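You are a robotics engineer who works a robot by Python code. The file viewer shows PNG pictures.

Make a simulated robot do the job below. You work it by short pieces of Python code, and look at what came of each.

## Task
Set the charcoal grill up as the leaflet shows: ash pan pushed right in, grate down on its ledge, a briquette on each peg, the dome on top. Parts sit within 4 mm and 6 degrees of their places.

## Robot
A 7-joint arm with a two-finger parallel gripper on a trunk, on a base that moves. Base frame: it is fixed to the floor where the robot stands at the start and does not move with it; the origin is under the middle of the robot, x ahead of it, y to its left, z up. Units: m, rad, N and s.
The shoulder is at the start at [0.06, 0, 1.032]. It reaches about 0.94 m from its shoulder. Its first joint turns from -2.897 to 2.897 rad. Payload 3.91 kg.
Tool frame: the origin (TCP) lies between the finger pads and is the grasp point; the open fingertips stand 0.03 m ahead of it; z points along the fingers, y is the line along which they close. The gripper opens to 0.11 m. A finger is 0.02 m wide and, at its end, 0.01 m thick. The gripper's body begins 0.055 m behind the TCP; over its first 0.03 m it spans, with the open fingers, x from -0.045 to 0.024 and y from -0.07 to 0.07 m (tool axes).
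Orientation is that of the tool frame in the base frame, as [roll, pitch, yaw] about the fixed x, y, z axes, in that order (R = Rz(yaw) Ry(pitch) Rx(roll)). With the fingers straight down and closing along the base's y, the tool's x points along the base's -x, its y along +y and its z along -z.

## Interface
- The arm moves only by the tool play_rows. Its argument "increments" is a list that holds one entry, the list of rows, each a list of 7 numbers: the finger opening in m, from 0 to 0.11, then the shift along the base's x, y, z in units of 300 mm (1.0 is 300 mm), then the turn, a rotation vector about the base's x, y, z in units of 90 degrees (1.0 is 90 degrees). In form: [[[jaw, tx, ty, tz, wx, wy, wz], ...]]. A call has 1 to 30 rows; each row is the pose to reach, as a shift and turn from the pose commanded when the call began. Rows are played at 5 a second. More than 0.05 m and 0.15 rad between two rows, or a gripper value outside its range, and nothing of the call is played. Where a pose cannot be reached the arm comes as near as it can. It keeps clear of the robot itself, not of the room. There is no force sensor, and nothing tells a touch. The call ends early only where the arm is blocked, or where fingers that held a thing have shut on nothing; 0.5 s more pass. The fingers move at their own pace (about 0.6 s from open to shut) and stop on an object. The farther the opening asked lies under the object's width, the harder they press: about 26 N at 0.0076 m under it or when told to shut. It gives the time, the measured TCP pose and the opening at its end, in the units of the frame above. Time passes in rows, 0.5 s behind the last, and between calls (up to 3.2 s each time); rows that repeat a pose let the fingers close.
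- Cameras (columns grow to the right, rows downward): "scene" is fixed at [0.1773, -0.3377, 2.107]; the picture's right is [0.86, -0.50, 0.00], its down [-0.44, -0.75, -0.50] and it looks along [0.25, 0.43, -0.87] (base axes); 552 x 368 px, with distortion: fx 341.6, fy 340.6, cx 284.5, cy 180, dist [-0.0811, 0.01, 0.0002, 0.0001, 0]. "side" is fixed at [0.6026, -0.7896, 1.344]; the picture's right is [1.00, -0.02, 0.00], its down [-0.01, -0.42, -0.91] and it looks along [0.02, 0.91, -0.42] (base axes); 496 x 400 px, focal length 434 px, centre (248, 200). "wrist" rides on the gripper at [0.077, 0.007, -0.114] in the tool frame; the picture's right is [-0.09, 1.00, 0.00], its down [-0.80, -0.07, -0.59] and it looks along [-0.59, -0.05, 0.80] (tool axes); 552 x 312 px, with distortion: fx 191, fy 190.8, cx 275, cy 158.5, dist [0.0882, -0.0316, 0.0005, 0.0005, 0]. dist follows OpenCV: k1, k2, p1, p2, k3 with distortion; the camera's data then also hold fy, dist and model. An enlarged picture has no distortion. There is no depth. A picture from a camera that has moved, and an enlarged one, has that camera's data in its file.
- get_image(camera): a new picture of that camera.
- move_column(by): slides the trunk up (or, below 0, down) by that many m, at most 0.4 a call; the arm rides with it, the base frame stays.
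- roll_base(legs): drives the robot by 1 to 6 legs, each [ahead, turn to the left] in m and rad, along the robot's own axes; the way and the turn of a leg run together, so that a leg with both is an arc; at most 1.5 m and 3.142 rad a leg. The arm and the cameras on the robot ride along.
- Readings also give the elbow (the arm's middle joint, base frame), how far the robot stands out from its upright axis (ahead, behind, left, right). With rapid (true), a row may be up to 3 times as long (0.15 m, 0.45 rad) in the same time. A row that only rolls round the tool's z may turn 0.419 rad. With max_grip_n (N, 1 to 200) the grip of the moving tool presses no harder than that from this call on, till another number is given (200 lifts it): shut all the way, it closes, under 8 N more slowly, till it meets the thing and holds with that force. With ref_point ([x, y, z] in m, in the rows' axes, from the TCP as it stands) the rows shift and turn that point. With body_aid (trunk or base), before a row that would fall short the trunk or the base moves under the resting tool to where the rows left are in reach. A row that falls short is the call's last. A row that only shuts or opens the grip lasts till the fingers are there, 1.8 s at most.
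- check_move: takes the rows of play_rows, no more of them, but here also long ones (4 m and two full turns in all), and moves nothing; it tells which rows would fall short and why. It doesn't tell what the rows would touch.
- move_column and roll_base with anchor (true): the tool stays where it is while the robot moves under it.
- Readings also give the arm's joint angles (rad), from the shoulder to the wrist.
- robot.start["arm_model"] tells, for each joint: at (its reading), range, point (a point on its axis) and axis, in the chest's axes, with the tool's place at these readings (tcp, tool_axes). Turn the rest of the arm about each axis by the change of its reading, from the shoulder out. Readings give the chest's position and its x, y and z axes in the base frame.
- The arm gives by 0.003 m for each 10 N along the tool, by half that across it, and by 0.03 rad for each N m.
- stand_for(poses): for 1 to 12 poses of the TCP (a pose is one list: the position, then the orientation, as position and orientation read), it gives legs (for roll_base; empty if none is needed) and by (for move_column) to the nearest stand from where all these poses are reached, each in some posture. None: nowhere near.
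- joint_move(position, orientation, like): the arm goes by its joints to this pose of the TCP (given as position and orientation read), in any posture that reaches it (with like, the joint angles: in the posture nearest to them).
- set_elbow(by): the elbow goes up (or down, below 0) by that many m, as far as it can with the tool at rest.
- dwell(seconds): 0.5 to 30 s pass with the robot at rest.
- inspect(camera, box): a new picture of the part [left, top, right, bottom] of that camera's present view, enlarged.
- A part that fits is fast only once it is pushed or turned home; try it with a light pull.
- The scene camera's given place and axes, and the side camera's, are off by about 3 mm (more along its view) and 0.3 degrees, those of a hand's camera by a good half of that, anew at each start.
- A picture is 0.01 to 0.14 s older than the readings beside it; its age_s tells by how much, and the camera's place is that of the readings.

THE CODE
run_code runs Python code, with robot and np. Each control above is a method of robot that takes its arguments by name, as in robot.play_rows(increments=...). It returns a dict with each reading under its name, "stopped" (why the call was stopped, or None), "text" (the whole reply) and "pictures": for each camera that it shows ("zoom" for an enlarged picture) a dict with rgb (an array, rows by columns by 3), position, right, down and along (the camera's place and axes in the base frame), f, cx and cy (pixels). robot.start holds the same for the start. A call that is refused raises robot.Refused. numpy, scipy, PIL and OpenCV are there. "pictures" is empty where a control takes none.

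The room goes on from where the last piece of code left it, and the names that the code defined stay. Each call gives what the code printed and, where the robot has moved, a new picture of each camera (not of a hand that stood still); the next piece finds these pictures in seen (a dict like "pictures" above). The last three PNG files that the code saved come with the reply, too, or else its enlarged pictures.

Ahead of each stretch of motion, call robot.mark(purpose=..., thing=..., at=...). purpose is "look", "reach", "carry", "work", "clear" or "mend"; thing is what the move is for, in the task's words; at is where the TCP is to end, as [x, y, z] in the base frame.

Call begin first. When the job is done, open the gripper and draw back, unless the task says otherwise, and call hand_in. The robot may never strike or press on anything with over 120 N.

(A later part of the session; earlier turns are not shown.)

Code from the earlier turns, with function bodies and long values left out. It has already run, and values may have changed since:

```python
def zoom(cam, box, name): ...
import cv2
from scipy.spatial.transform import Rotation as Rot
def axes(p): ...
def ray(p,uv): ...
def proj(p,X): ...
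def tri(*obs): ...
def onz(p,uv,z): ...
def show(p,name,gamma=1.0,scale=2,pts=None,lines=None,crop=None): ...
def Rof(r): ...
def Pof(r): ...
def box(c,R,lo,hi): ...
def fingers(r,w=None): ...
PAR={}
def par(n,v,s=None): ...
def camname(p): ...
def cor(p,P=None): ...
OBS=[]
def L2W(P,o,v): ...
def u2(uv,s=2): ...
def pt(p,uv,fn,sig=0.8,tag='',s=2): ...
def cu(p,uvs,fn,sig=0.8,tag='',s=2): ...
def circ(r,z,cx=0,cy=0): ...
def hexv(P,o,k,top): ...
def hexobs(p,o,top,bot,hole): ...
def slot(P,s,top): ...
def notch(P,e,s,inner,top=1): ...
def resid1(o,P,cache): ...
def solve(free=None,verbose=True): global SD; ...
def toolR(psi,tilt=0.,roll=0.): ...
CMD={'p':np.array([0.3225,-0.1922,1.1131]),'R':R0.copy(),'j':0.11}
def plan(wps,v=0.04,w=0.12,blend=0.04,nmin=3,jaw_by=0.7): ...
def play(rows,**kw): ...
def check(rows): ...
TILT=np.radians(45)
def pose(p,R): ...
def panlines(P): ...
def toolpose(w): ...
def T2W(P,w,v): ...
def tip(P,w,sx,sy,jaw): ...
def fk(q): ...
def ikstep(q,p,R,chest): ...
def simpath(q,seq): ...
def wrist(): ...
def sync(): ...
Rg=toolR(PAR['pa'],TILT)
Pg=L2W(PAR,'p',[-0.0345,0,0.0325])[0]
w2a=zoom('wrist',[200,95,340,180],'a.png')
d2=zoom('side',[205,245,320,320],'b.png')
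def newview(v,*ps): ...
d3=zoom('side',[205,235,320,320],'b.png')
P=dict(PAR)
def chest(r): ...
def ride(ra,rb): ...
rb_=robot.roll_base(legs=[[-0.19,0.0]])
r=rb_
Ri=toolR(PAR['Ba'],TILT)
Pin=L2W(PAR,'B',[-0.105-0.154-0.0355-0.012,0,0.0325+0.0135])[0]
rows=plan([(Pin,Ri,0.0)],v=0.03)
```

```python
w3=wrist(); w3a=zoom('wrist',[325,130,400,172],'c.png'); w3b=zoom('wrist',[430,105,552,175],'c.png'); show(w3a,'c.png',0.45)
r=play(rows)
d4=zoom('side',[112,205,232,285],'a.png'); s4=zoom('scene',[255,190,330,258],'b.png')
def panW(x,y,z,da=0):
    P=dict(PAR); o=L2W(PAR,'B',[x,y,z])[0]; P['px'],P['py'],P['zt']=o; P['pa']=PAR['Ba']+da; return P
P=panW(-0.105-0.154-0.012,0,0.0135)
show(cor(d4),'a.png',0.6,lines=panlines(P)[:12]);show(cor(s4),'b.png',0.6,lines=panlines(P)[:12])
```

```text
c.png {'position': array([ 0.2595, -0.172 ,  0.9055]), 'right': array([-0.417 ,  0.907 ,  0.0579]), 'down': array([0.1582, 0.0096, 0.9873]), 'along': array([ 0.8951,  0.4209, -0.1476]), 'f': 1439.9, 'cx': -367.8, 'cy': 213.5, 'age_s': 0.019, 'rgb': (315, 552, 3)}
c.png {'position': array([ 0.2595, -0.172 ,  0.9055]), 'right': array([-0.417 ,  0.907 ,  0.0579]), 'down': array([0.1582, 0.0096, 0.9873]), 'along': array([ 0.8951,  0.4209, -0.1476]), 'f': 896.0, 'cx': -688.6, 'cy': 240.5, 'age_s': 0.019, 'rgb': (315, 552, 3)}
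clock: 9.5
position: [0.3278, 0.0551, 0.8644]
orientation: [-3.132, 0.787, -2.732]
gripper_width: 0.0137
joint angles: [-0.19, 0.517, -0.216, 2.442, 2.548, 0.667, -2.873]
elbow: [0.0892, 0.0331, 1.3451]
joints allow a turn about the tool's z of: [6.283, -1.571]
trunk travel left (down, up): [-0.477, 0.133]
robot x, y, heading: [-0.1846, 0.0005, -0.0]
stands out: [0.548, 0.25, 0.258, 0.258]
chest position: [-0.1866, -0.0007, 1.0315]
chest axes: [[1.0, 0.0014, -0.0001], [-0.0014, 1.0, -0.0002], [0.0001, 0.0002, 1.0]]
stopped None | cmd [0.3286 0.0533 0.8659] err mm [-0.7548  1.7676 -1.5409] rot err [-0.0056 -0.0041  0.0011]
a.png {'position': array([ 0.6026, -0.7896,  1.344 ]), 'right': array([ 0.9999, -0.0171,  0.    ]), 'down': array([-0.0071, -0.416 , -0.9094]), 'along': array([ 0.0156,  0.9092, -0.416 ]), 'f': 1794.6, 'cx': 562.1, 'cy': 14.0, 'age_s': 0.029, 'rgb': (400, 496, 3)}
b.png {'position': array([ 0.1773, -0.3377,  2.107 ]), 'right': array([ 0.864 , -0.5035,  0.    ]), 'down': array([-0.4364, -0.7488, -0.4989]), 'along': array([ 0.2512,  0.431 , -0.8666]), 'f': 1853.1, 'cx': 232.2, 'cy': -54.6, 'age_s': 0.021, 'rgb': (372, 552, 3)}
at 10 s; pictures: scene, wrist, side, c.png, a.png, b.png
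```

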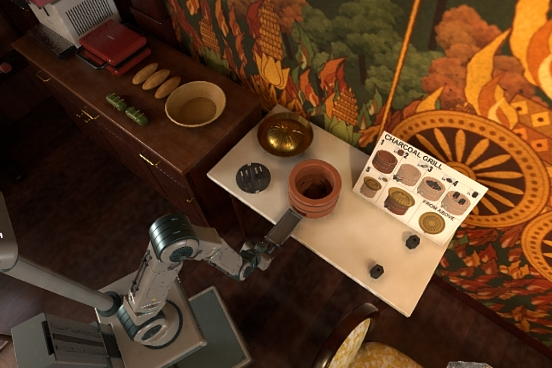

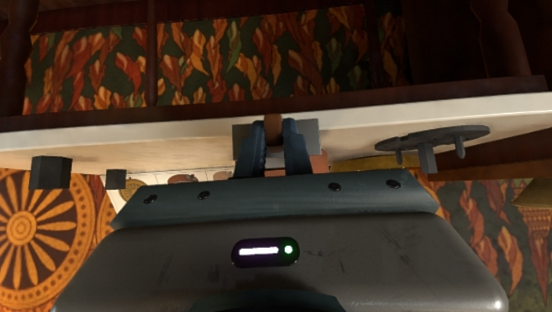

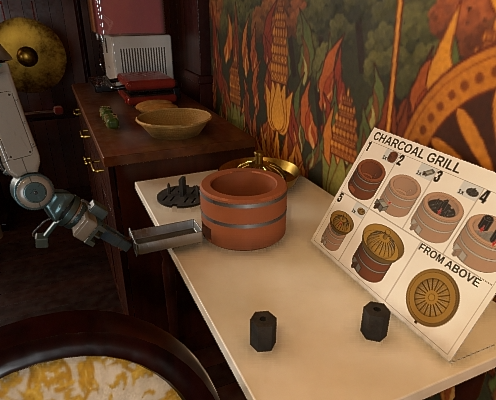

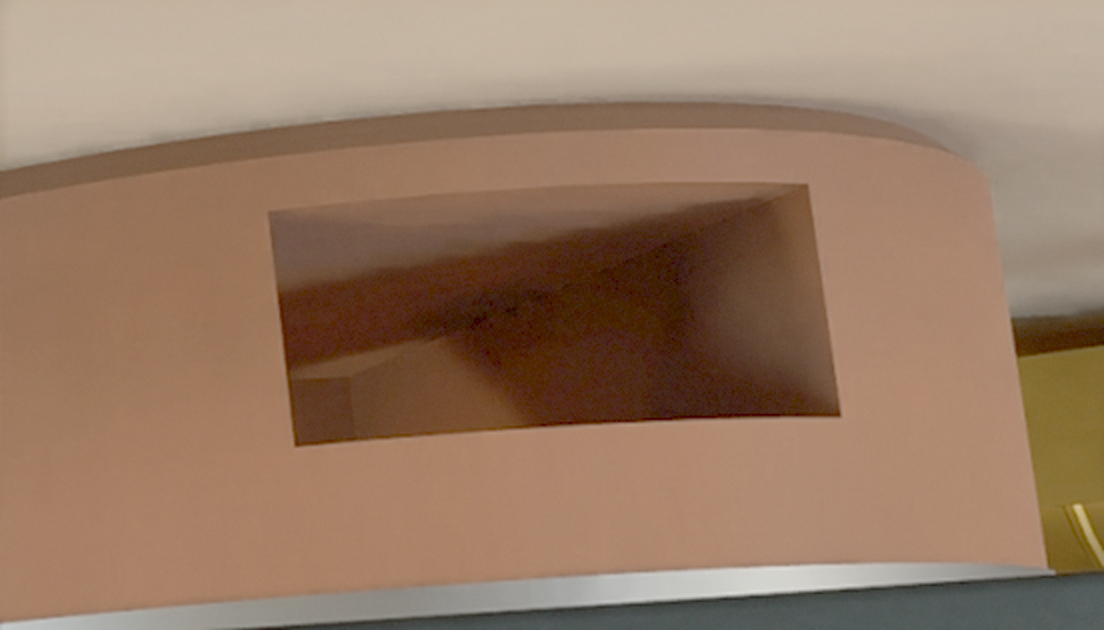

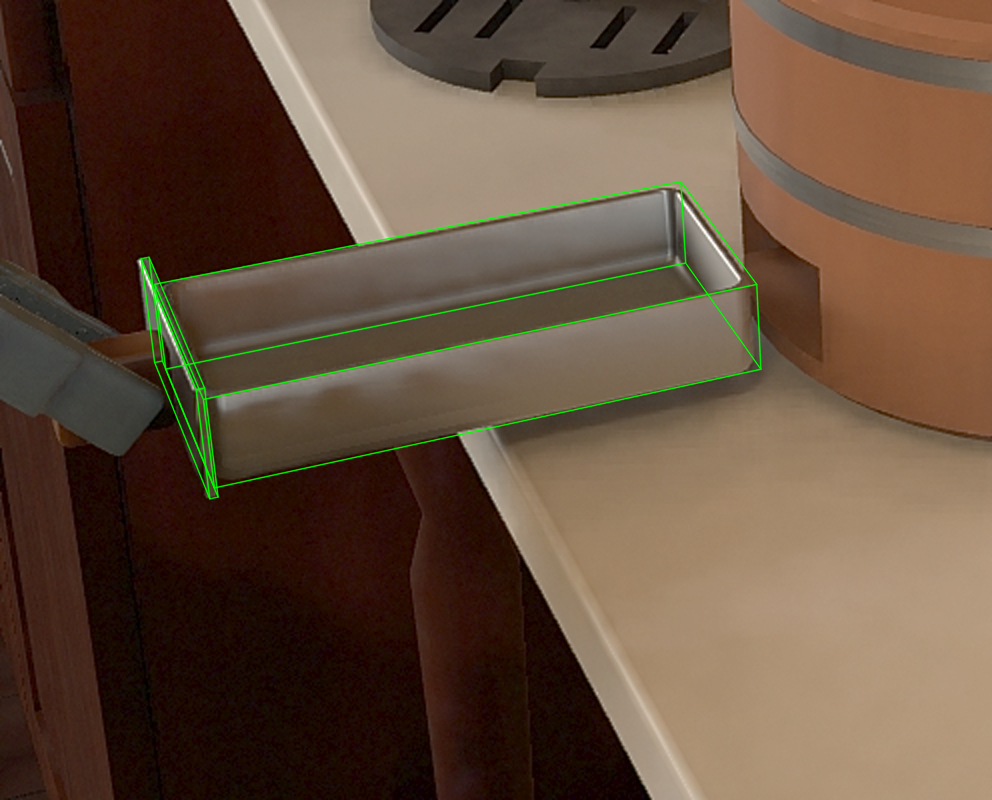

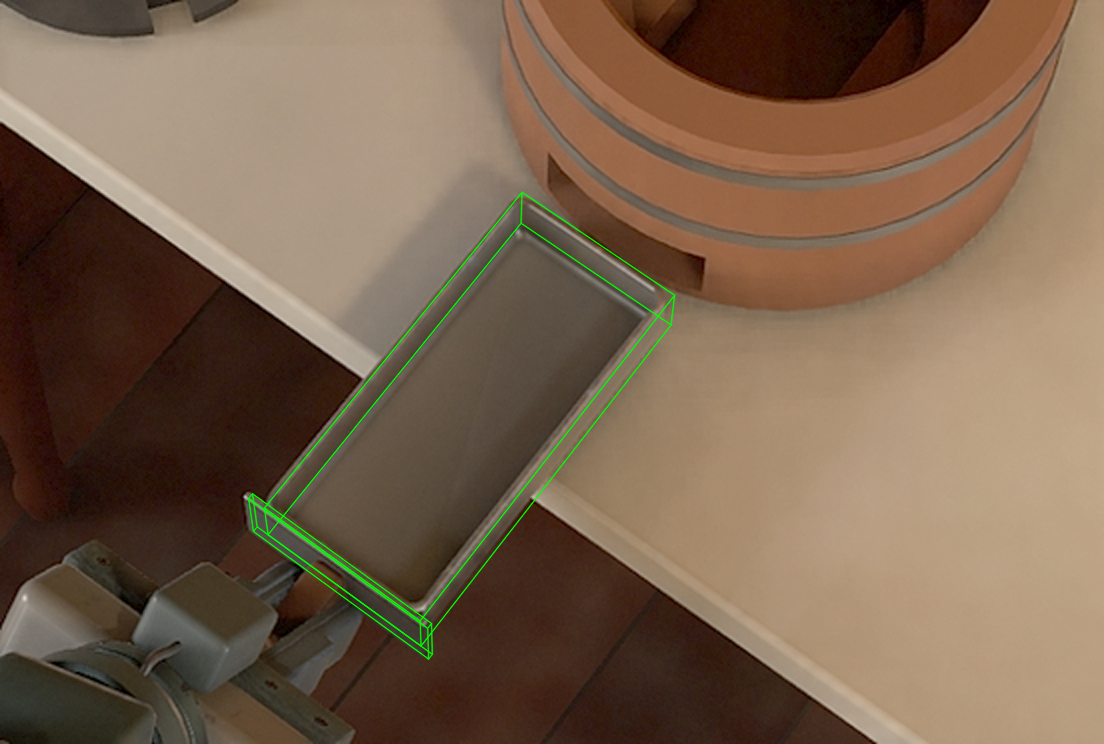

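```python
d5=zoom('side',[180,212,220,248],'a.png'); s5=zoom('scene',[281,200,313,223],'b.png')
w4=wrist(); w4a=zoom('wrist',[225,112,335,178],'c.png')
show(d5,'a.png',0.55);show(s5,'b.png',0.55);show(w4a,'c.png',0.55)
```

```text
a.png {'position': array([ 0.6026, -0.7896,  1.344 ]), 'right': array([ 0.9999, -0.0171,  0.    ]), 'down': array([-0.0071, -0.416 , -0.9094]), 'along': array([ 0.0156,  0.9092, -0.416 ]), 'f': 4824.2, 'cx': 781.3, 'cy': -133.3, 'age_s': 0.029, 'rgb': (400, 496, 3)}
b.png {'position': array([ 0.1773, -0.3377,  2.107 ]), 'right': array([ 0.864 , -0.5035,  0.    ]), 'down': array([-0.4364, -0.7488, -0.4989]), 'along': array([ 0.2512,  0.431 , -0.8666]), 'f': 4843.7, 'cx': 98.7, 'cy': -262.6, 'age_s': 0.021, 'rgb': (372, 552, 3)}
c.png {'position': array([0.2001, 0.0074, 0.8906]), 'right': array([-0.3341,  0.9409,  0.0547]), 'down': array([ 0.1576, -0.0013,  0.9875]), 'along': array([ 0.9292,  0.3386, -0.1479]), 'f': 912.6, 'cx': 252.5, 'cy': 221.3, 'age_s': 0.023, 'rgb': (315, 552, 3)}
at 10 s; pictures: a.png, b.png, c.png
```

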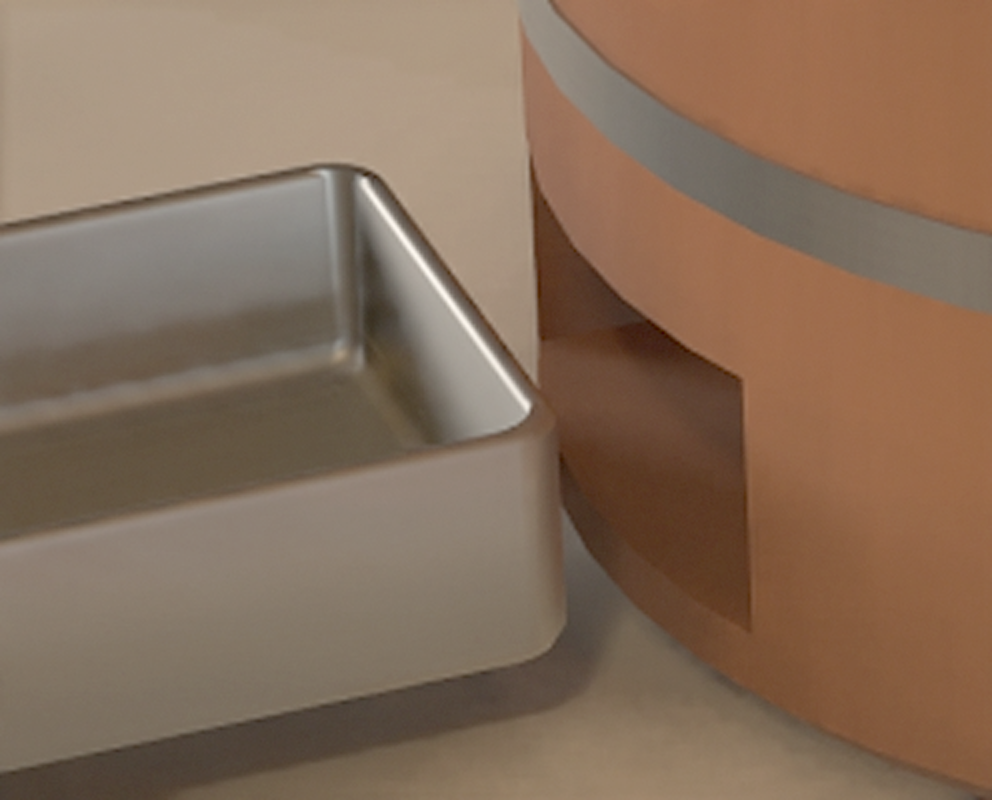

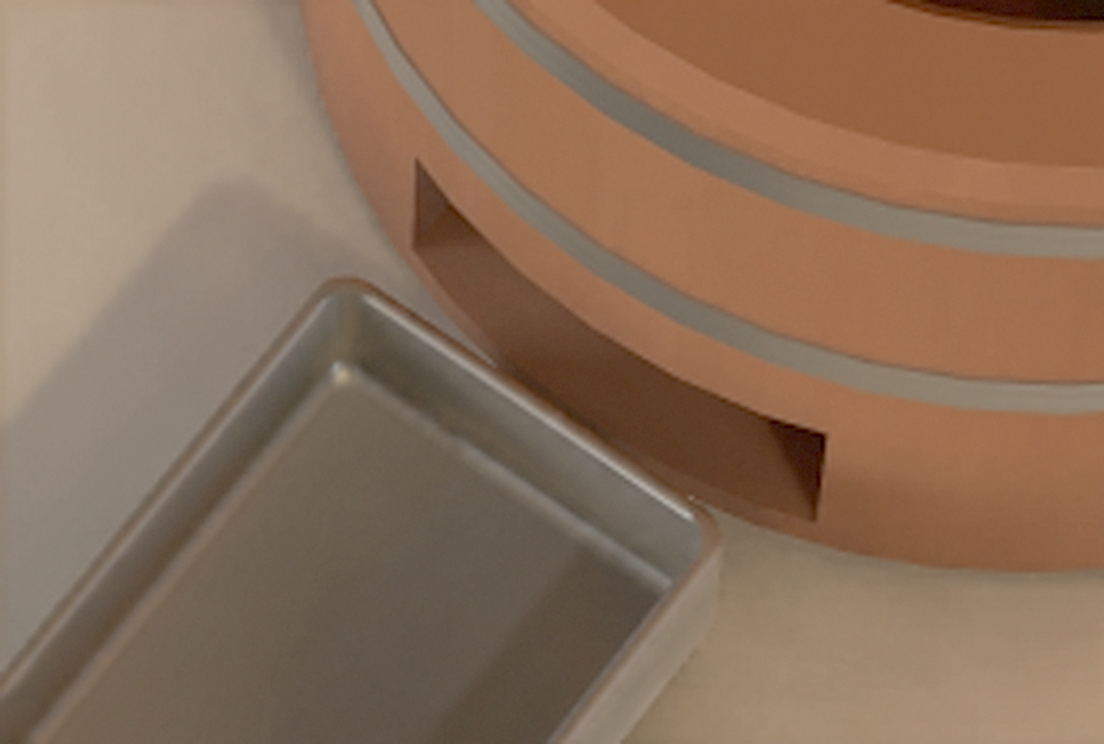

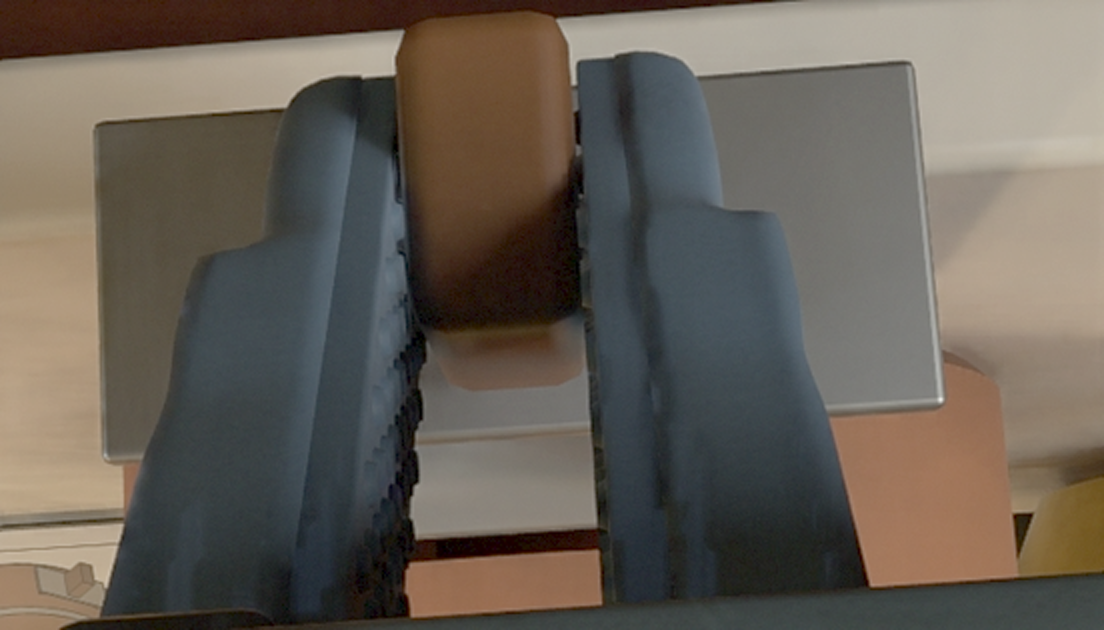

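```python
d6=zoom('side',[120,222,160,258],'a.png'); s6=zoom('scene',[258,227,290,250],'b.png'); s7=zoom('scene',[298,168,334,202],'c.png')
show(d6,'a.png',0.5);show(s6,'b.png',0.5);show(s7,'c.png',0.5)
```

```text
a.png {'position': array([ 0.6026, -0.7896,  1.344 ]), 'right': array([ 0.9999, -0.0171,  0.    ]), 'down': array([-0.0071, -0.416 , -0.9094]), 'along': array([ 0.0156,  0.9092, -0.416 ]), 'f': 4824.2, 'cx': 1448.0, 'cy': -244.4, 'age_s': 0.029, 'rgb': (400, 496, 3)}
b.png {'position': array([ 0.1773, -0.3377,  2.107 ]), 'right': array([ 0.864 , -0.5035,  0.    ]), 'down': array([-0.4364, -0.7488, -0.4989]), 'along': array([ 0.2512,  0.431 , -0.8666]), 'f': 4843.7, 'cx': 425.5, 'cy': -647.7, 'age_s': 0.021, 'rgb': (372, 552, 3)}
c.png {'position': array([ 0.1773, -0.3377,  2.107 ]), 'right': array([ 0.864 , -0.5035,  0.    ]), 'down': array([-0.4364, -0.7488, -0.4989]), 'along': array([ 0.2512,  0.431 , -0.8666]), 'f': 3725.9, 'cx': -68.2, 'cy': 131.2, 'age_s': 0.021, 'rgb': (372, 552, 3)}
at 10 s; pictures: a.png, b.png, c.png
```

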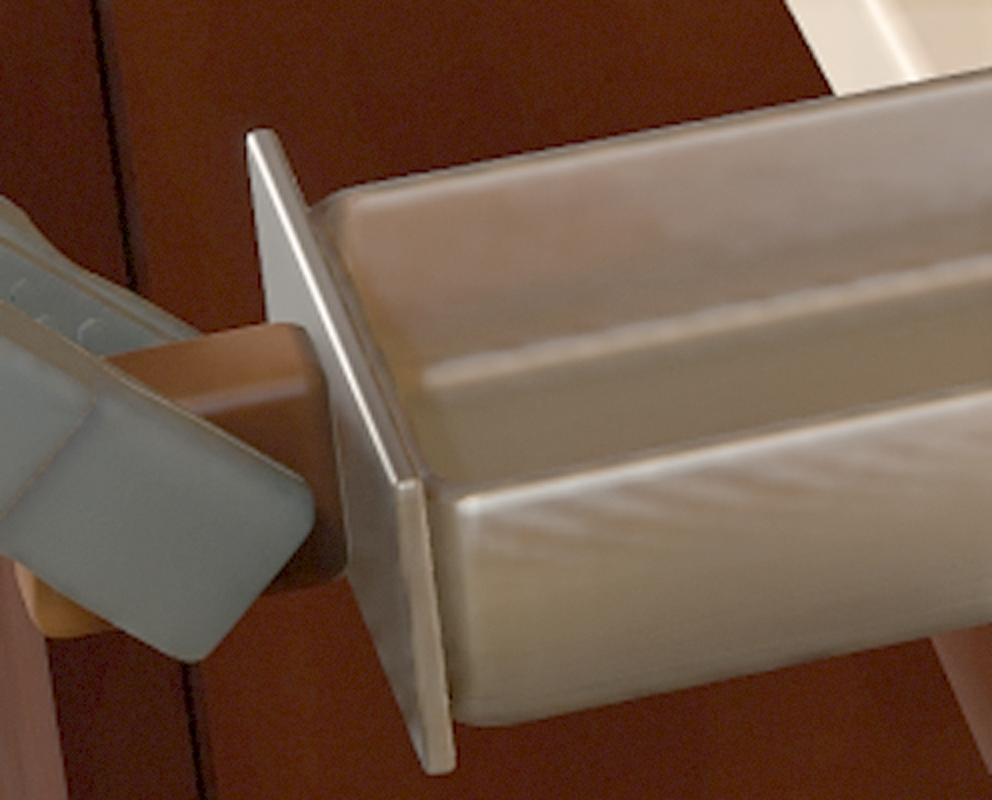

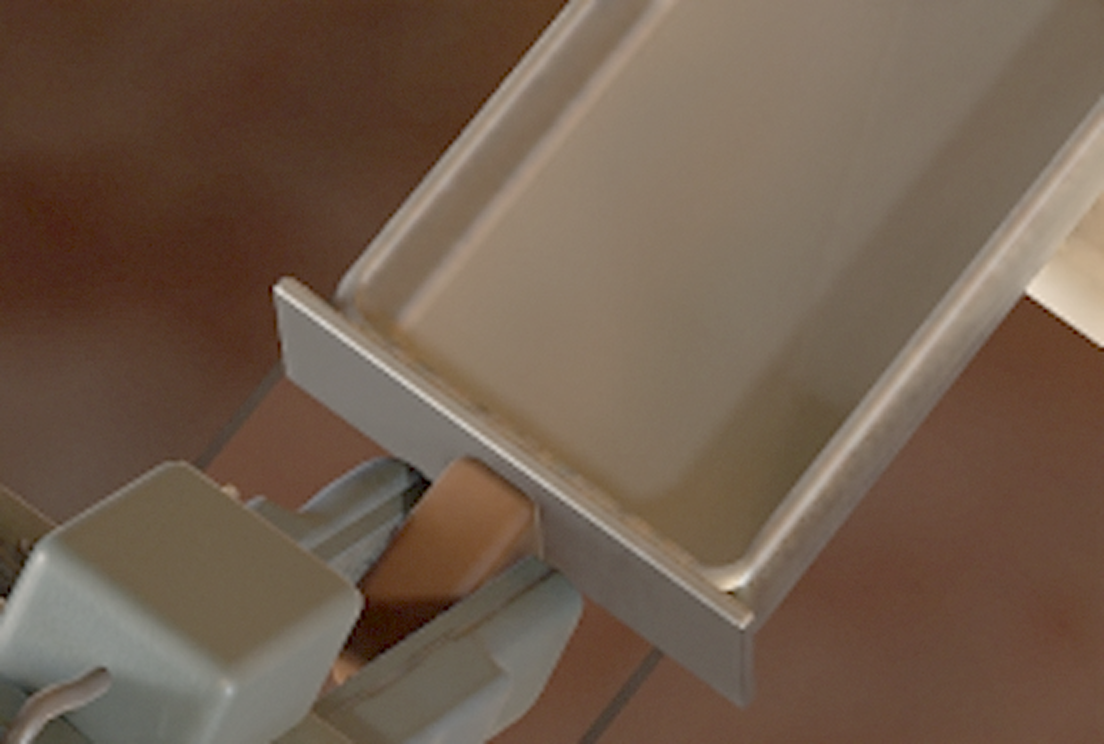

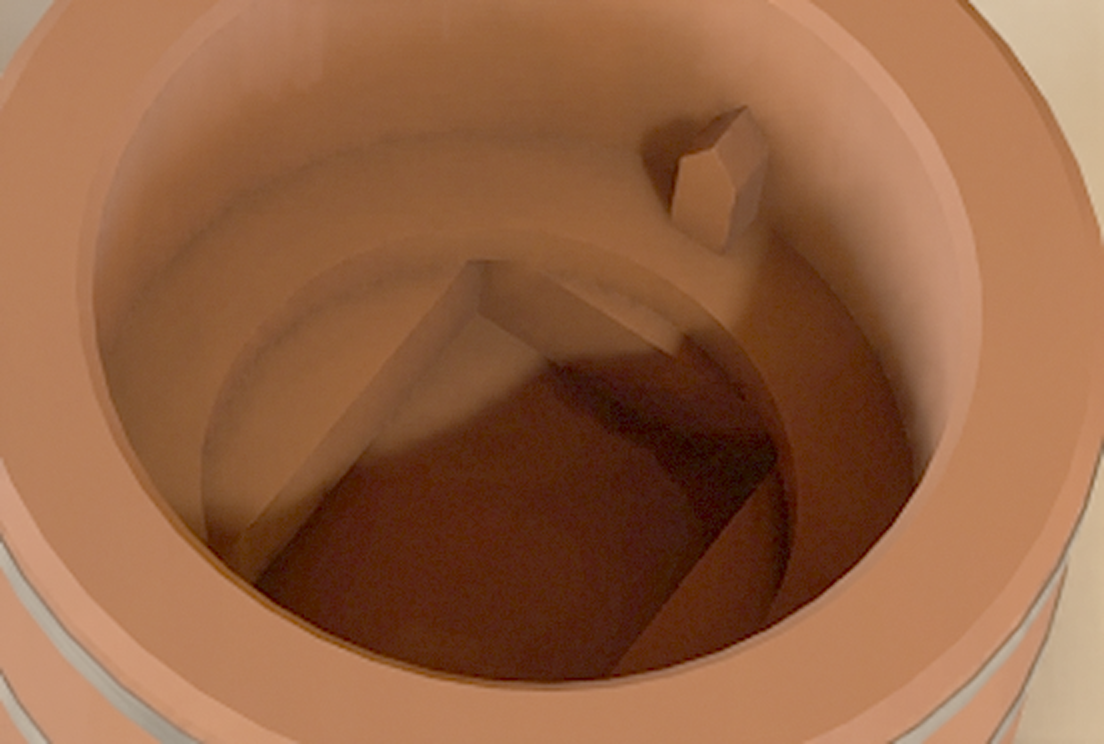

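```python
from scipy.ndimage import map_coordinates, gaussian_filter1d
def snap(p,uvs,fn,rng=3.,s=2):
    uv=u2(uvs,s); q=proj(cor(p),fn(PAR)); a=q[:-1];d=q[1:]-a; out=[]
    im=p['rgb'].astype(float)
    for x in uv:
        t=np.clip(((x-a)*d).sum(1)/(d*d).sum(1),0,1); j=(((x-a)-t[:,None]*d)**2).sum(1).argmin()
        tg=d[j]/np.linalg.norm(d[j]); n=np.array([-tg[1],tg[0]]); k=np.arange(-rng-3,rng+3.01,0.1)
        G=x+k[:,None,None]*n+np.arange(-4,5)[None,:,None]*tg
        g=sum(gaussian_filter1d(map_coordinates(im[...,c],[G[...,1],G[...,0]],order=1,mode='nearest').mean(1),6,order=1)**2 for c in range(3))
        g[np.abs(k)>rng]=0; out.append((x+k[g.argmax()]*n+0.5)*s-0.5)
    return np.array(out)
def cus(p,uvs,fn,sig=0.8,tag='',s=2,rng=2.): cu(p,snap(p,uvs,fn,rng,s),fn,sig,tag,s)
newview('v3',w3,w3a,w3b);newview('v4',w4,w4a)
for p,uv,s,top in ((w3a,(268,212),-1,0),(w3a,(295,446),-1,1),(w3a,(808,183),1,0),(w3a,(841,416),1,1),(d5,(743,379),-1,1),(d5,(751,633),-1,0),
   (s5,(416,157),1,1),(s5,(413,249),1,0),(s5,(827,433),-1,1),(s5,(817,521),-1,0)):
    pt(p,uv,lambda P,s=s,top=top:slot(P,s,top),1.0,tag='B')
pt(w3a,(349,377),lambda P:L2W(P,'B',[P['Bback'],P['sw'],P['sz0']]),1.5,'B')
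pt(s7,(477,313),lambda P:L2W(P,'B',[P['Bback'],P['sw'],P['sz0']]),1.5,'B')
par('Bzc',0.04);par('Bk',0.066);par('Bkw',0.0065);par('Bkh',0.03)
cus(s7,[(450,285),(380,370),(300,467)],lambda P:L2W(P,'B',[[-.05,P['sw'],P['Bzc']],[.05,P['sw'],P['Bzc']]]),1.5,'B')
cus(s7,[(750,500),(690,574),(630,650)],lambda P:L2W(P,'B',[[-.05,-P['sw'],P['Bzc']],[.05,-P['sw'],P['Bzc']]]),1.5,'B')
cus(s7,[(580,297),(665,349)],lambda P:L2W(P,'B',[[P['Bback'],-P['sw'],P['Bzc']],[P['Bback'],P['sw'],P['Bzc']]]),1.5,'B')
cus(s7,[(202,490),(235,362),(330,262),(480,228),(690,305),(765,395),(796,500),(780,595)],lambda P:L2W(P,'B',circ(P['Brl'],P['Bzl'])),1.5,'B')
cus(s7,[(820,272),(880,360),(910,450)],lambda P:L2W(P,'B',circ(P['Bri'],P['Bzl'])),1.5,'B')
cus(s7,[(93,290),(125,145),(965,340),(930,180),(850,75)],lambda P:L2W(P,'B',circ(P['Bri'],P['BH']-(P['Brc']-P['Bri']))),2.5,'B')
cus(s7,[(77,280),(982,320),(540,688),(920,140),(300,617),(800,614)],lambda P:L2W(P,'B',circ(P['Brc'],P['BH'])),2,'B')
pt(s7,(671,220),lambda P:L2W(P,'B',[P['Bk'],P['Bkw'],P['Bzl']]),1.5,'B');pt(s7,(723,252),lambda P:L2W(P,'B',[P['Bk'],-P['Bkw'],P['Bzl']]),1.5,'B')
pt(s7,(716,147),lambda P:L2W(P,'B',[P['Bk'],0,P['Bzl']+P['Bkh']]),1.5,'B')
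for n,v in dict(Hx=-0.117,Hy=0.,Hz=0.0135,Hr0=0.,Hr1=0.,Hr2=0.).items(): par(n,v,0.02)
def HP(P,v):
    v=np.atleast_2d(np.array(v,float))-[P['pL'],0,0]
    return L2W(P,'B',v@cv2.Rodrigues(np.array([P['Hr0'],P['Hr1'],P['Hr2']]))[0].T+[P['Hx'],P['Hy'],P['Hz']])
eLT=lambda P:HP(P,[[0,P['pw'],P['ph']],[P['pL'],P['pw'],P['ph']]])
par('prb',0.0007,0.0004)
eRB=lambda P:HP(P,[[0,-P['pw']+P['prb'],P['prb']],[P['pL'],-P['pw']+P['prb'],P['prb']]])
eRB2=lambda P:HP(P,[[0,-P['pw'],3*P['prb']],[P['pL'],-P['pw'],3*P['prb']]])
eFT=lambda P:HP(P,[[P['pL'],P['pw'],P['ph']],[P['pL'],-P['pw'],P['ph']]])
cus(d5,[(20,222),(150,196),(290,168)],eLT,1,'H');cus(d6,[(380,182),(650,130),(950,76)],eLT,1,'H')
cus(d5,[(30,767),(280,713),(500,667)],eRB,1,'H');cus(d6,[(540,718),(750,673),(900,642)],eRB,1,'H')
cus(d5,[(395,198),(520,370)],eFT,1,'H');cus(s5,[(390,298),(480,355),(660,476)],eFT,1,'H');cus(w4a,[(440,538),(570,531)],eFT,0.7,'H')
cus(s5,[(300,312),(170,468),(30,638)],eLT,1,'H');cus(s6,[(370,243),(460,131),(550,22)],eLT,1,'H')
cus(s6,[(800,575),(900,450),(1000,325)],eRB2,1.5,'H');cus(s5,[(690,660),(640,722)],eRB2,2.5,'H')
cus(w4a,[(440,559),(570,551)],lambda P:L2W(P,'B',circ(P['BR'],P['sz1'])[60:85]),0.7,'B')
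for p,uv,s,top,fx_ in ((d6,(259,131),1,1,.5),(d6,(409,483),-1,1,.5),(d6,(441,773),-1,0,.5),(s6,(281,283),1,1,.5),(s6,(748,622),-1,1,.5),(s6,(747,707),-1,0,1),(s6,(284,375),1,0,1),
   (w4a,(94,123),-1,0,.7),(w4a,(913,60),1,0,.7),(w4a,(102,463),-1,1,.7),(w4a,(945,407),1,1,.7)):
    pt(p,uv,lambda P,s=s,top=top,fx_=fx_:HP(P,[-P['ppt']*fx_,s*P['ppw'],P['pph']*top]),1.5,'H')
solve()
```

```text
cost 52.920575986229125 516
scene_t0=0.0006±2.0; scene_r0=-0.0007±1.6; scene_t1=0.0016±2.2; scene_r1=-0.0023±1.6; scene_t2=-0.0016±2.9; scene_r2=-0.0018±1.9; side_t0=-0.0001±1.6; side_r0=-0.0013±0.8; side_t1=-0.0007±0.9; side_r1=0.0013±1.9; side_t2=-0.0013±2.0; side_r2=0.0008±1.0; wrist_t0=0.0007±0.4; wrist_r0=0.0012±1.6; wrist_t1=0.0006±0.5; wrist_r1=0.0011±1.9; wrist_t2=-0.0011±0.6; wrist_r2=0.0000±1.7; zt=0.8195±0.8; b1x=0.6379±0.9; b1y=-0.2257±0.8; b1a=0.0936±3.2; b2x=0.8312±1.3; b2y=-0.2051±1.1; b2a=-0.3093±3.6; bR=0.0224±0.1; bH=0.0519±0.2; px=0.6012±0.9; py=-0.1001±0.8; pa=0.4922±2.7; ppw=0.0397±0.1; pph=0.0334±0.2; pL=0.1538±0.5; pw=0.0347±0.1; ph=0.0274±0.2; Bx=0.6095±1.1; By=0.1731±1.0; Ba=0.4008±2.5; BR=0.1047±0.4; BH=0.1294±0.7; sw=0.0358±0.1; sz0=0.0118±0.2; sz1=0.0424±0.3; Bri=0.0780±0.4; Brc=0.0801±0.4; Bro=0.1006±0.8; Bzl=0.0543±1.0; Brl=0.0558±0.3; Bback=0.0502±0.6; gx=0.4335±1.2; gy=0.3785±1.4; ga=1.3442±2.6; gR=0.0760±0.3; gt=0.0071±0.3; nw=0.0080±0.1; nd=0.0643±0.3; gp=0.0430±0.3; gph=0.0413±0.4; ghh=0.0607±0.4; ghl=0.0151±0.4; ghw=0.0056±0.3; dx=0.6611±1.7; dy=0.4939±2.5; dH=0.0998±1.3; ppt=0.0022±0.4; fx=0.0097±0.3; fy=0.0013±0.2; fz=0.0301±0.4; Bzc=0.0400±1.1; Bk=0.0675±0.6; Bkw=0.0059±0.4; Bkh=0.0334±1.3; Hx=-0.1172±0.5; Hy=0.0010±0.3; Hz=0.0119±0.3; Hr0=-0.0034±2.9; Hr1=0.0040±1.7; Hr2=-0.0003±2.4; prb=0.0006±0.1
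at 10 s; pictures: none, as the robot has not moved
```

```python
RB=Rot.from_euler('z',PAR['Ba']).as_matrix()
Rn=Rot.from_rotvec(RB@[0.003,-0.004,0]).as_matrix()@CMD['R']
p0=CMD['p']+RB@[0,-0.001,0.0009]
r=play(plan([(p0+RB@[0.005,0,0],Rn,0.),(p0+RB@[0.032,0,0],Rn,0.)],v=0.008,blend=0.002))
PAR.update(Hx=-0.1172+0.032,Hy=0,Hz=0.0134,Hr0=0,Hr1=0,Hr2=0)
OBS[:]=[o for o in OBS if o[5]!='H']
def heldlines(P):
    I=np.eye(3);z=np.zeros(3)
    return [HP(P,l) for l in box(z,I,[0,-P['pw'],0],[P['pL'],P['pw'],P['ph']])+box(z,I,[-P['ppt'],-P['ppw'],0],[0,P['ppw'],P['pph']])]
def slotpts(P): return np.concatenate([slot(P,s,t) for s in(-1,1) for t in (0,1)])
d7=zoom('side',[135,205,225,265],'a.png'); s8=zoom('scene',[262,195,322,248],'b.png'); w5a=zoom('wrist',[225,112,335,178],'c.png')
show(cor(d7),'a.png',0.6,lines=heldlines(PAR),pts=slotpts(PAR));show(cor(s8),'b.png',0.6,lines=heldlines(PAR),pts=slotpts(PAR));show(w5a,'c.png',0.55)
```

```text
clock: 11.3
position: [0.358, 0.0667, 0.8659]
orientation: [3.14, 0.791, -2.737]
gripper_width: 0.0137
joint angles: [-0.387, 0.574, -0.41, 2.351, 2.449, 0.679, -2.667]
elbow: [0.0946, 0.0747, 1.331]
joints allow a turn about the tool's z of: [6.283, -1.571]
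trunk travel left (down, up): [-0.477, 0.133]
robot x, y, heading: [-0.1846, 0.0005, -0.0]
stands out: [0.577, 0.25, 0.258, 0.258]
chest position: [-0.1866, -0.0007, 1.0311]
chest axes: [[1.0, 0.0014, -0.0001], [-0.0014, 1.0, -0.0001], [0.0001, 0.0001, 1.0]]
stopped None | cmd [0.3584 0.0649 0.8668] err mm [-0.409   1.8035 -0.9409] rot err [-0.0011 -0.0022  0.004 ]
a.png {'position': array([ 0.6026, -0.7896,  1.344 ]), 'right': array([ 0.9999, -0.0171,  0.    ]), 'down': array([-0.0071, -0.416 , -0.9094]), 'along': array([ 0.0156,  0.9092, -0.416 ]), 'f': 2392.8, 'cx': 622.8, 'cy': 7.1, 'age_s': 0.041, 'rgb': (400, 496, 3)}
b.png {'position': array([ 0.1773, -0.3377,  2.107 ]), 'right': array([ 0.864 , -0.5035,  0.    ]), 'down': array([-0.4364, -0.7488, -0.4989]), 'along': array([ 0.2512,  0.431 , -0.8666]), 'f': 2380.8, 'cx': 223.2, 'cy': -104.8, 'age_s': 0.033, 'rgb': (372, 552, 3)}
c.png {'position': array([0.229 , 0.0196, 0.8922]), 'right': array([-0.3357,  0.9398,  0.0641]), 'down': array([ 0.1567, -0.0114,  0.9876]), 'along': array([ 0.9289,  0.3415, -0.1434]), 'f': 912.6, 'cx': 252.5, 'cy': 221.3, 'age_s': 0.035, 'rgb': (315, 552, 3)}
Traceback (most recent call last):
  File "code28", line 13, in <module>
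    show(cor(d7),'a.png',0.6,lines=heldlines(PAR),pts=slotpts(PAR));show(cor(s8),'b.png',0.6,lines=heldlines(PAR),pts=slotpts(PAR));show(w5a,'c.png',0.55)
                                   ~~~~~~~~~^^^^^
  File "code28", line 10, in heldlines
    return [HP(P,l) for l in box(z,I,[0,-P['pw'],0],[P['pL'],P['pw'],P['ph']])+box(z,I,[-P['ppt'],-P['ppw'],0],[0,P['ppw'],P['pph']])]
            ~~^^^^^
  File "code27", line 33, in HP
    return L2W(P,'B',v@cv2.Rodrigues(np.array([P['Hr0'],P['Hr1'],P['Hr2']]))[0].T+[P['Hx'],P['Hy'],P['Hz']])
                       ~~~~~~~~~~~~~^^^^^^^^^^^^^^^^^^^^^^^^^^^^^^^^^^^^^^^^
cv2.error: OpenCV(4.12.0) /io/opencv/modules/calib3d/src/calibration_base.cpp:151: error: (-210:Unsupported format or combination of formats) The matrices must have 32f or 64f data type in function 'Rodrigues'
at 11 s; pictures: scene, wrist, side, a.png, b.png, c.png
```

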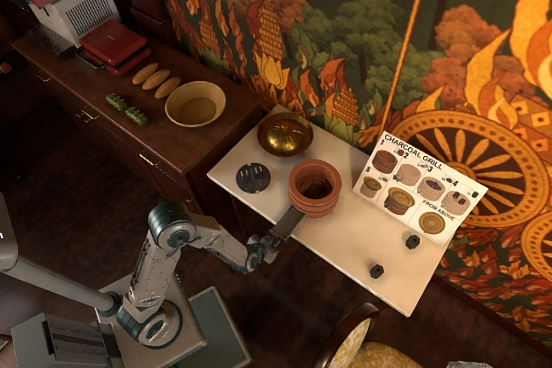

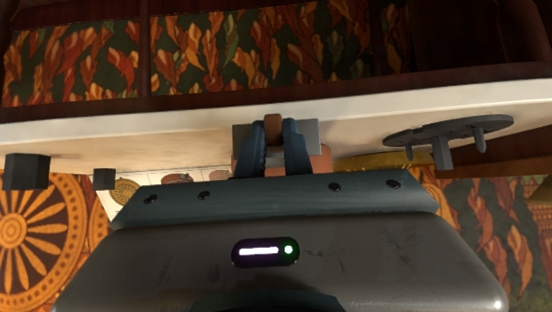

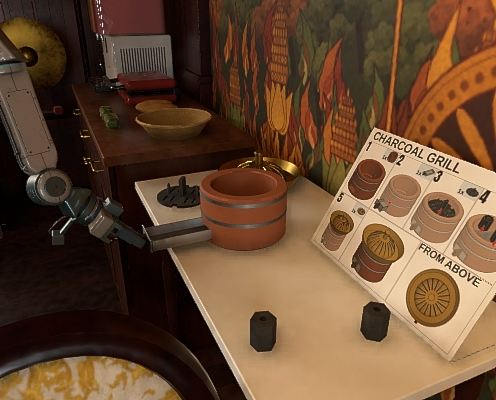

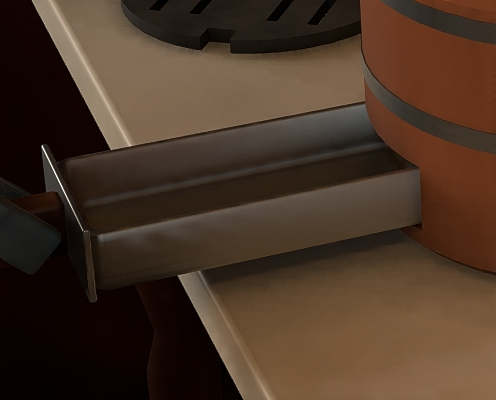

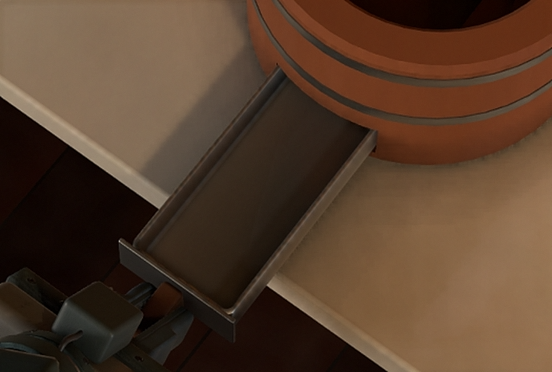

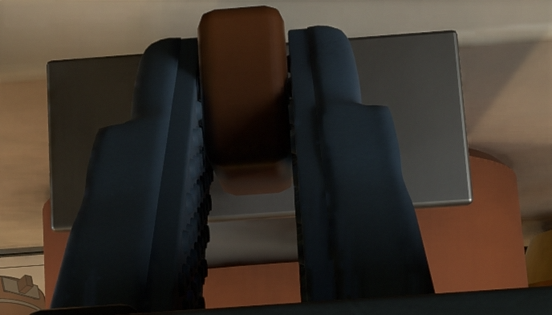

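```python
PAR.update(Hy=0.,Hr0=0.,Hr1=0.,Hr2=0.)
show(cor(d7),'a.png',0.6,lines=heldlines(PAR),pts=slotpts(PAR));show(cor(s8),'b.png',0.6,lines=heldlines(PAR),pts=slotpts(PAR))
print('left to go',-PAR['BR']+PAR['pL']-PAR['Hx'])
print('gripper body corner ahead of TCP',RB.T@CMD['R']@[-0.045,0,-0.055])
```

```text
left to go 0.1343444591330698
gripper body corner ahead of TCP [-0.0074 -0.0002  0.0707]
at 11 s; pictures: a.png, b.png
```

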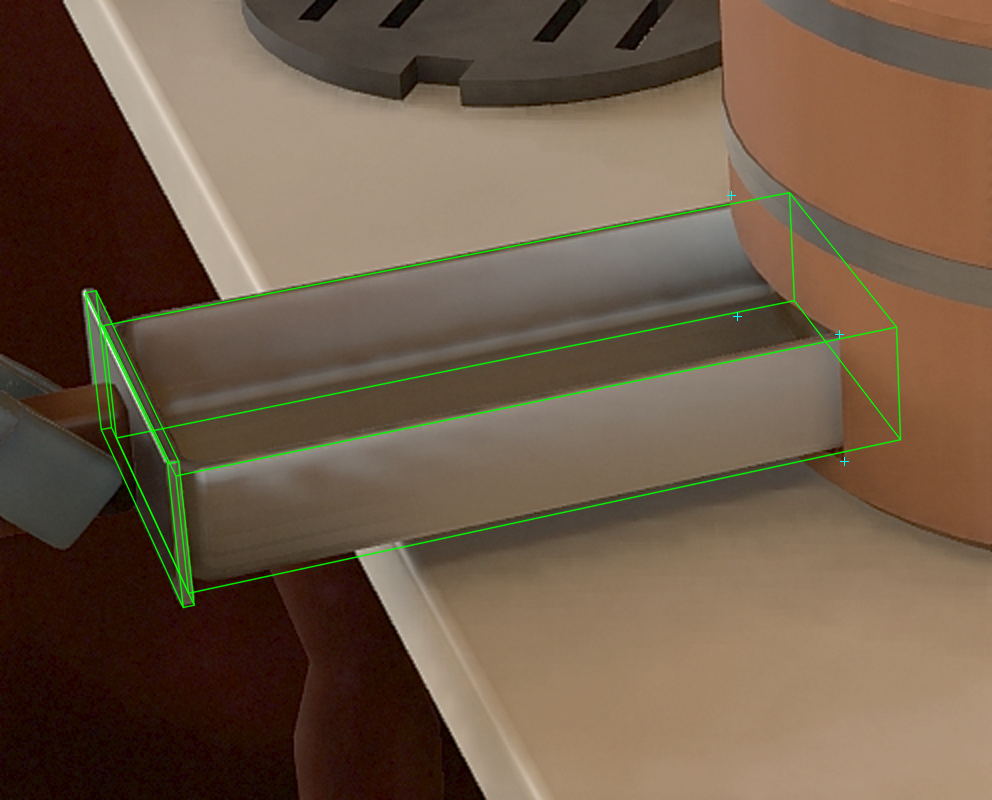

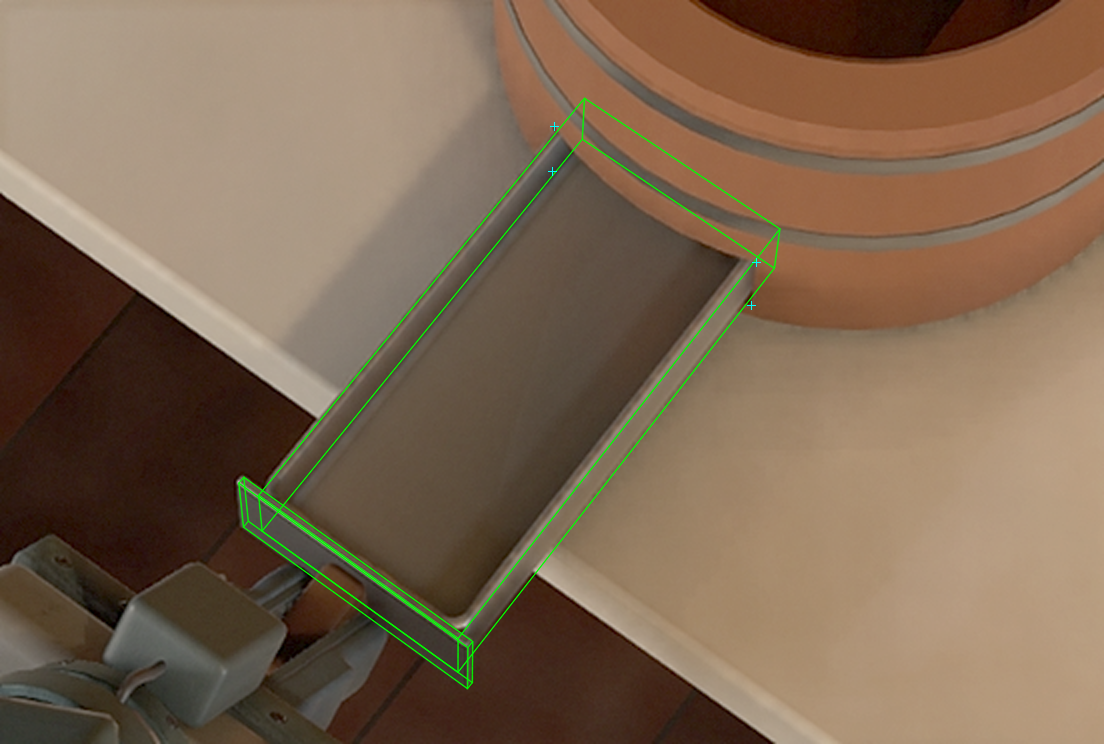

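```python
tgt=CMD['p']+RB@[0.135,-0.0002,-0.0008]
robot.mark(purpose='work',thing='ash pan',at=[float(x) for x in tgt])
rows=plan([(tgt,CMD['R'],0.)],v=0.012)
r=play(rows)
PAR.update(Hx=-PAR['BR']+PAR['pL'],Hz=0.0126)
d8=zoom('side',[180,205,235,250],'a.png'); s9=zoom('scene',[280,168,340,222],'b.png'); w6a=zoom('wrist',[200,105,360,180],'c.png')
show(cor(d8),'a.png',0.6,lines=heldlines(PAR)[6:],pts=slotpts(PAR));show(cor(s9),'b.png',0.6,lines=heldlines(PAR)[1:2]+[L2W(PAR,'B',circ(PAR['Brc'],PAR['BH']))],pts=slotpts(PAR));show(w6a,'c.png',0.55)
```

```text
clock: 14.6
position: [0.4817, 0.118, 0.8646]
orientation: [3.141, 0.79, -2.739]
gripper_width: 0.0137
joint angles: [-0.339, 0.723, -0.269, 1.927, 2.299, 0.428, -2.407]
elbow: [0.1404, 0.0846, 1.2943]
joints allow a turn about the tool's z of: [6.109, -1.92]
trunk travel left (down, up): [-0.477, 0.133]
robot x, y, heading: [-0.1846, 0.0005, -0.0]
stands out: [0.701, 0.25, 0.258, 0.258]
chest position: [-0.1867, -0.0009, 1.0311]
chest axes: [[1.0, 0.0013, 0.0], [-0.0013, 1.0, 0.0], [0.0, 0.0, 1.0]]
stopped None | cmd [0.4828 0.1174 0.866 ] err mm [-1.0884  0.6172 -1.4409] rot err [-0.0021 -0.0016  0.0013]
a.png {'position': array([ 0.6026, -0.7896,  1.344 ]), 'right': array([ 0.9999, -0.0171,  0.    ]), 'down': array([-0.0071, -0.416 , -0.9094]), 'along': array([ 0.0156,  0.9092, -0.416 ]), 'f': 3859.3, 'cx': 608.0, 'cy': -44.4, 'age_s': 0.016, 'rgb': (400, 496, 3)}
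b.png {'position': array([ 0.1773, -0.3377,  2.107 ]), 'right': array([ 0.864 , -0.5035,  0.    ]), 'down': array([-0.4364, -0.7488, -0.4989]), 'along': array([ 0.2512,  0.431 , -0.8666]), 'f': 2341.1, 'cx': 100.6, 'cy': 82.5, 'age_s': 0.041, 'rgb': (372, 552, 3)}
c.png {'position': array([0.3548, 0.0708, 0.8903]), 'right': array([-0.3357,  0.9398,  0.0637]), 'down': array([ 0.1603, -0.0096,  0.987 ]), 'along': array([ 0.9282,  0.3415, -0.1474]), 'f': 668.6, 'cx': 259.3, 'cy': 212.7, 'age_s': 0.044, 'rgb': (315, 552, 3)}
at 15 s; pictures: scene, wrist, side, a.png, b.png, c.png
```

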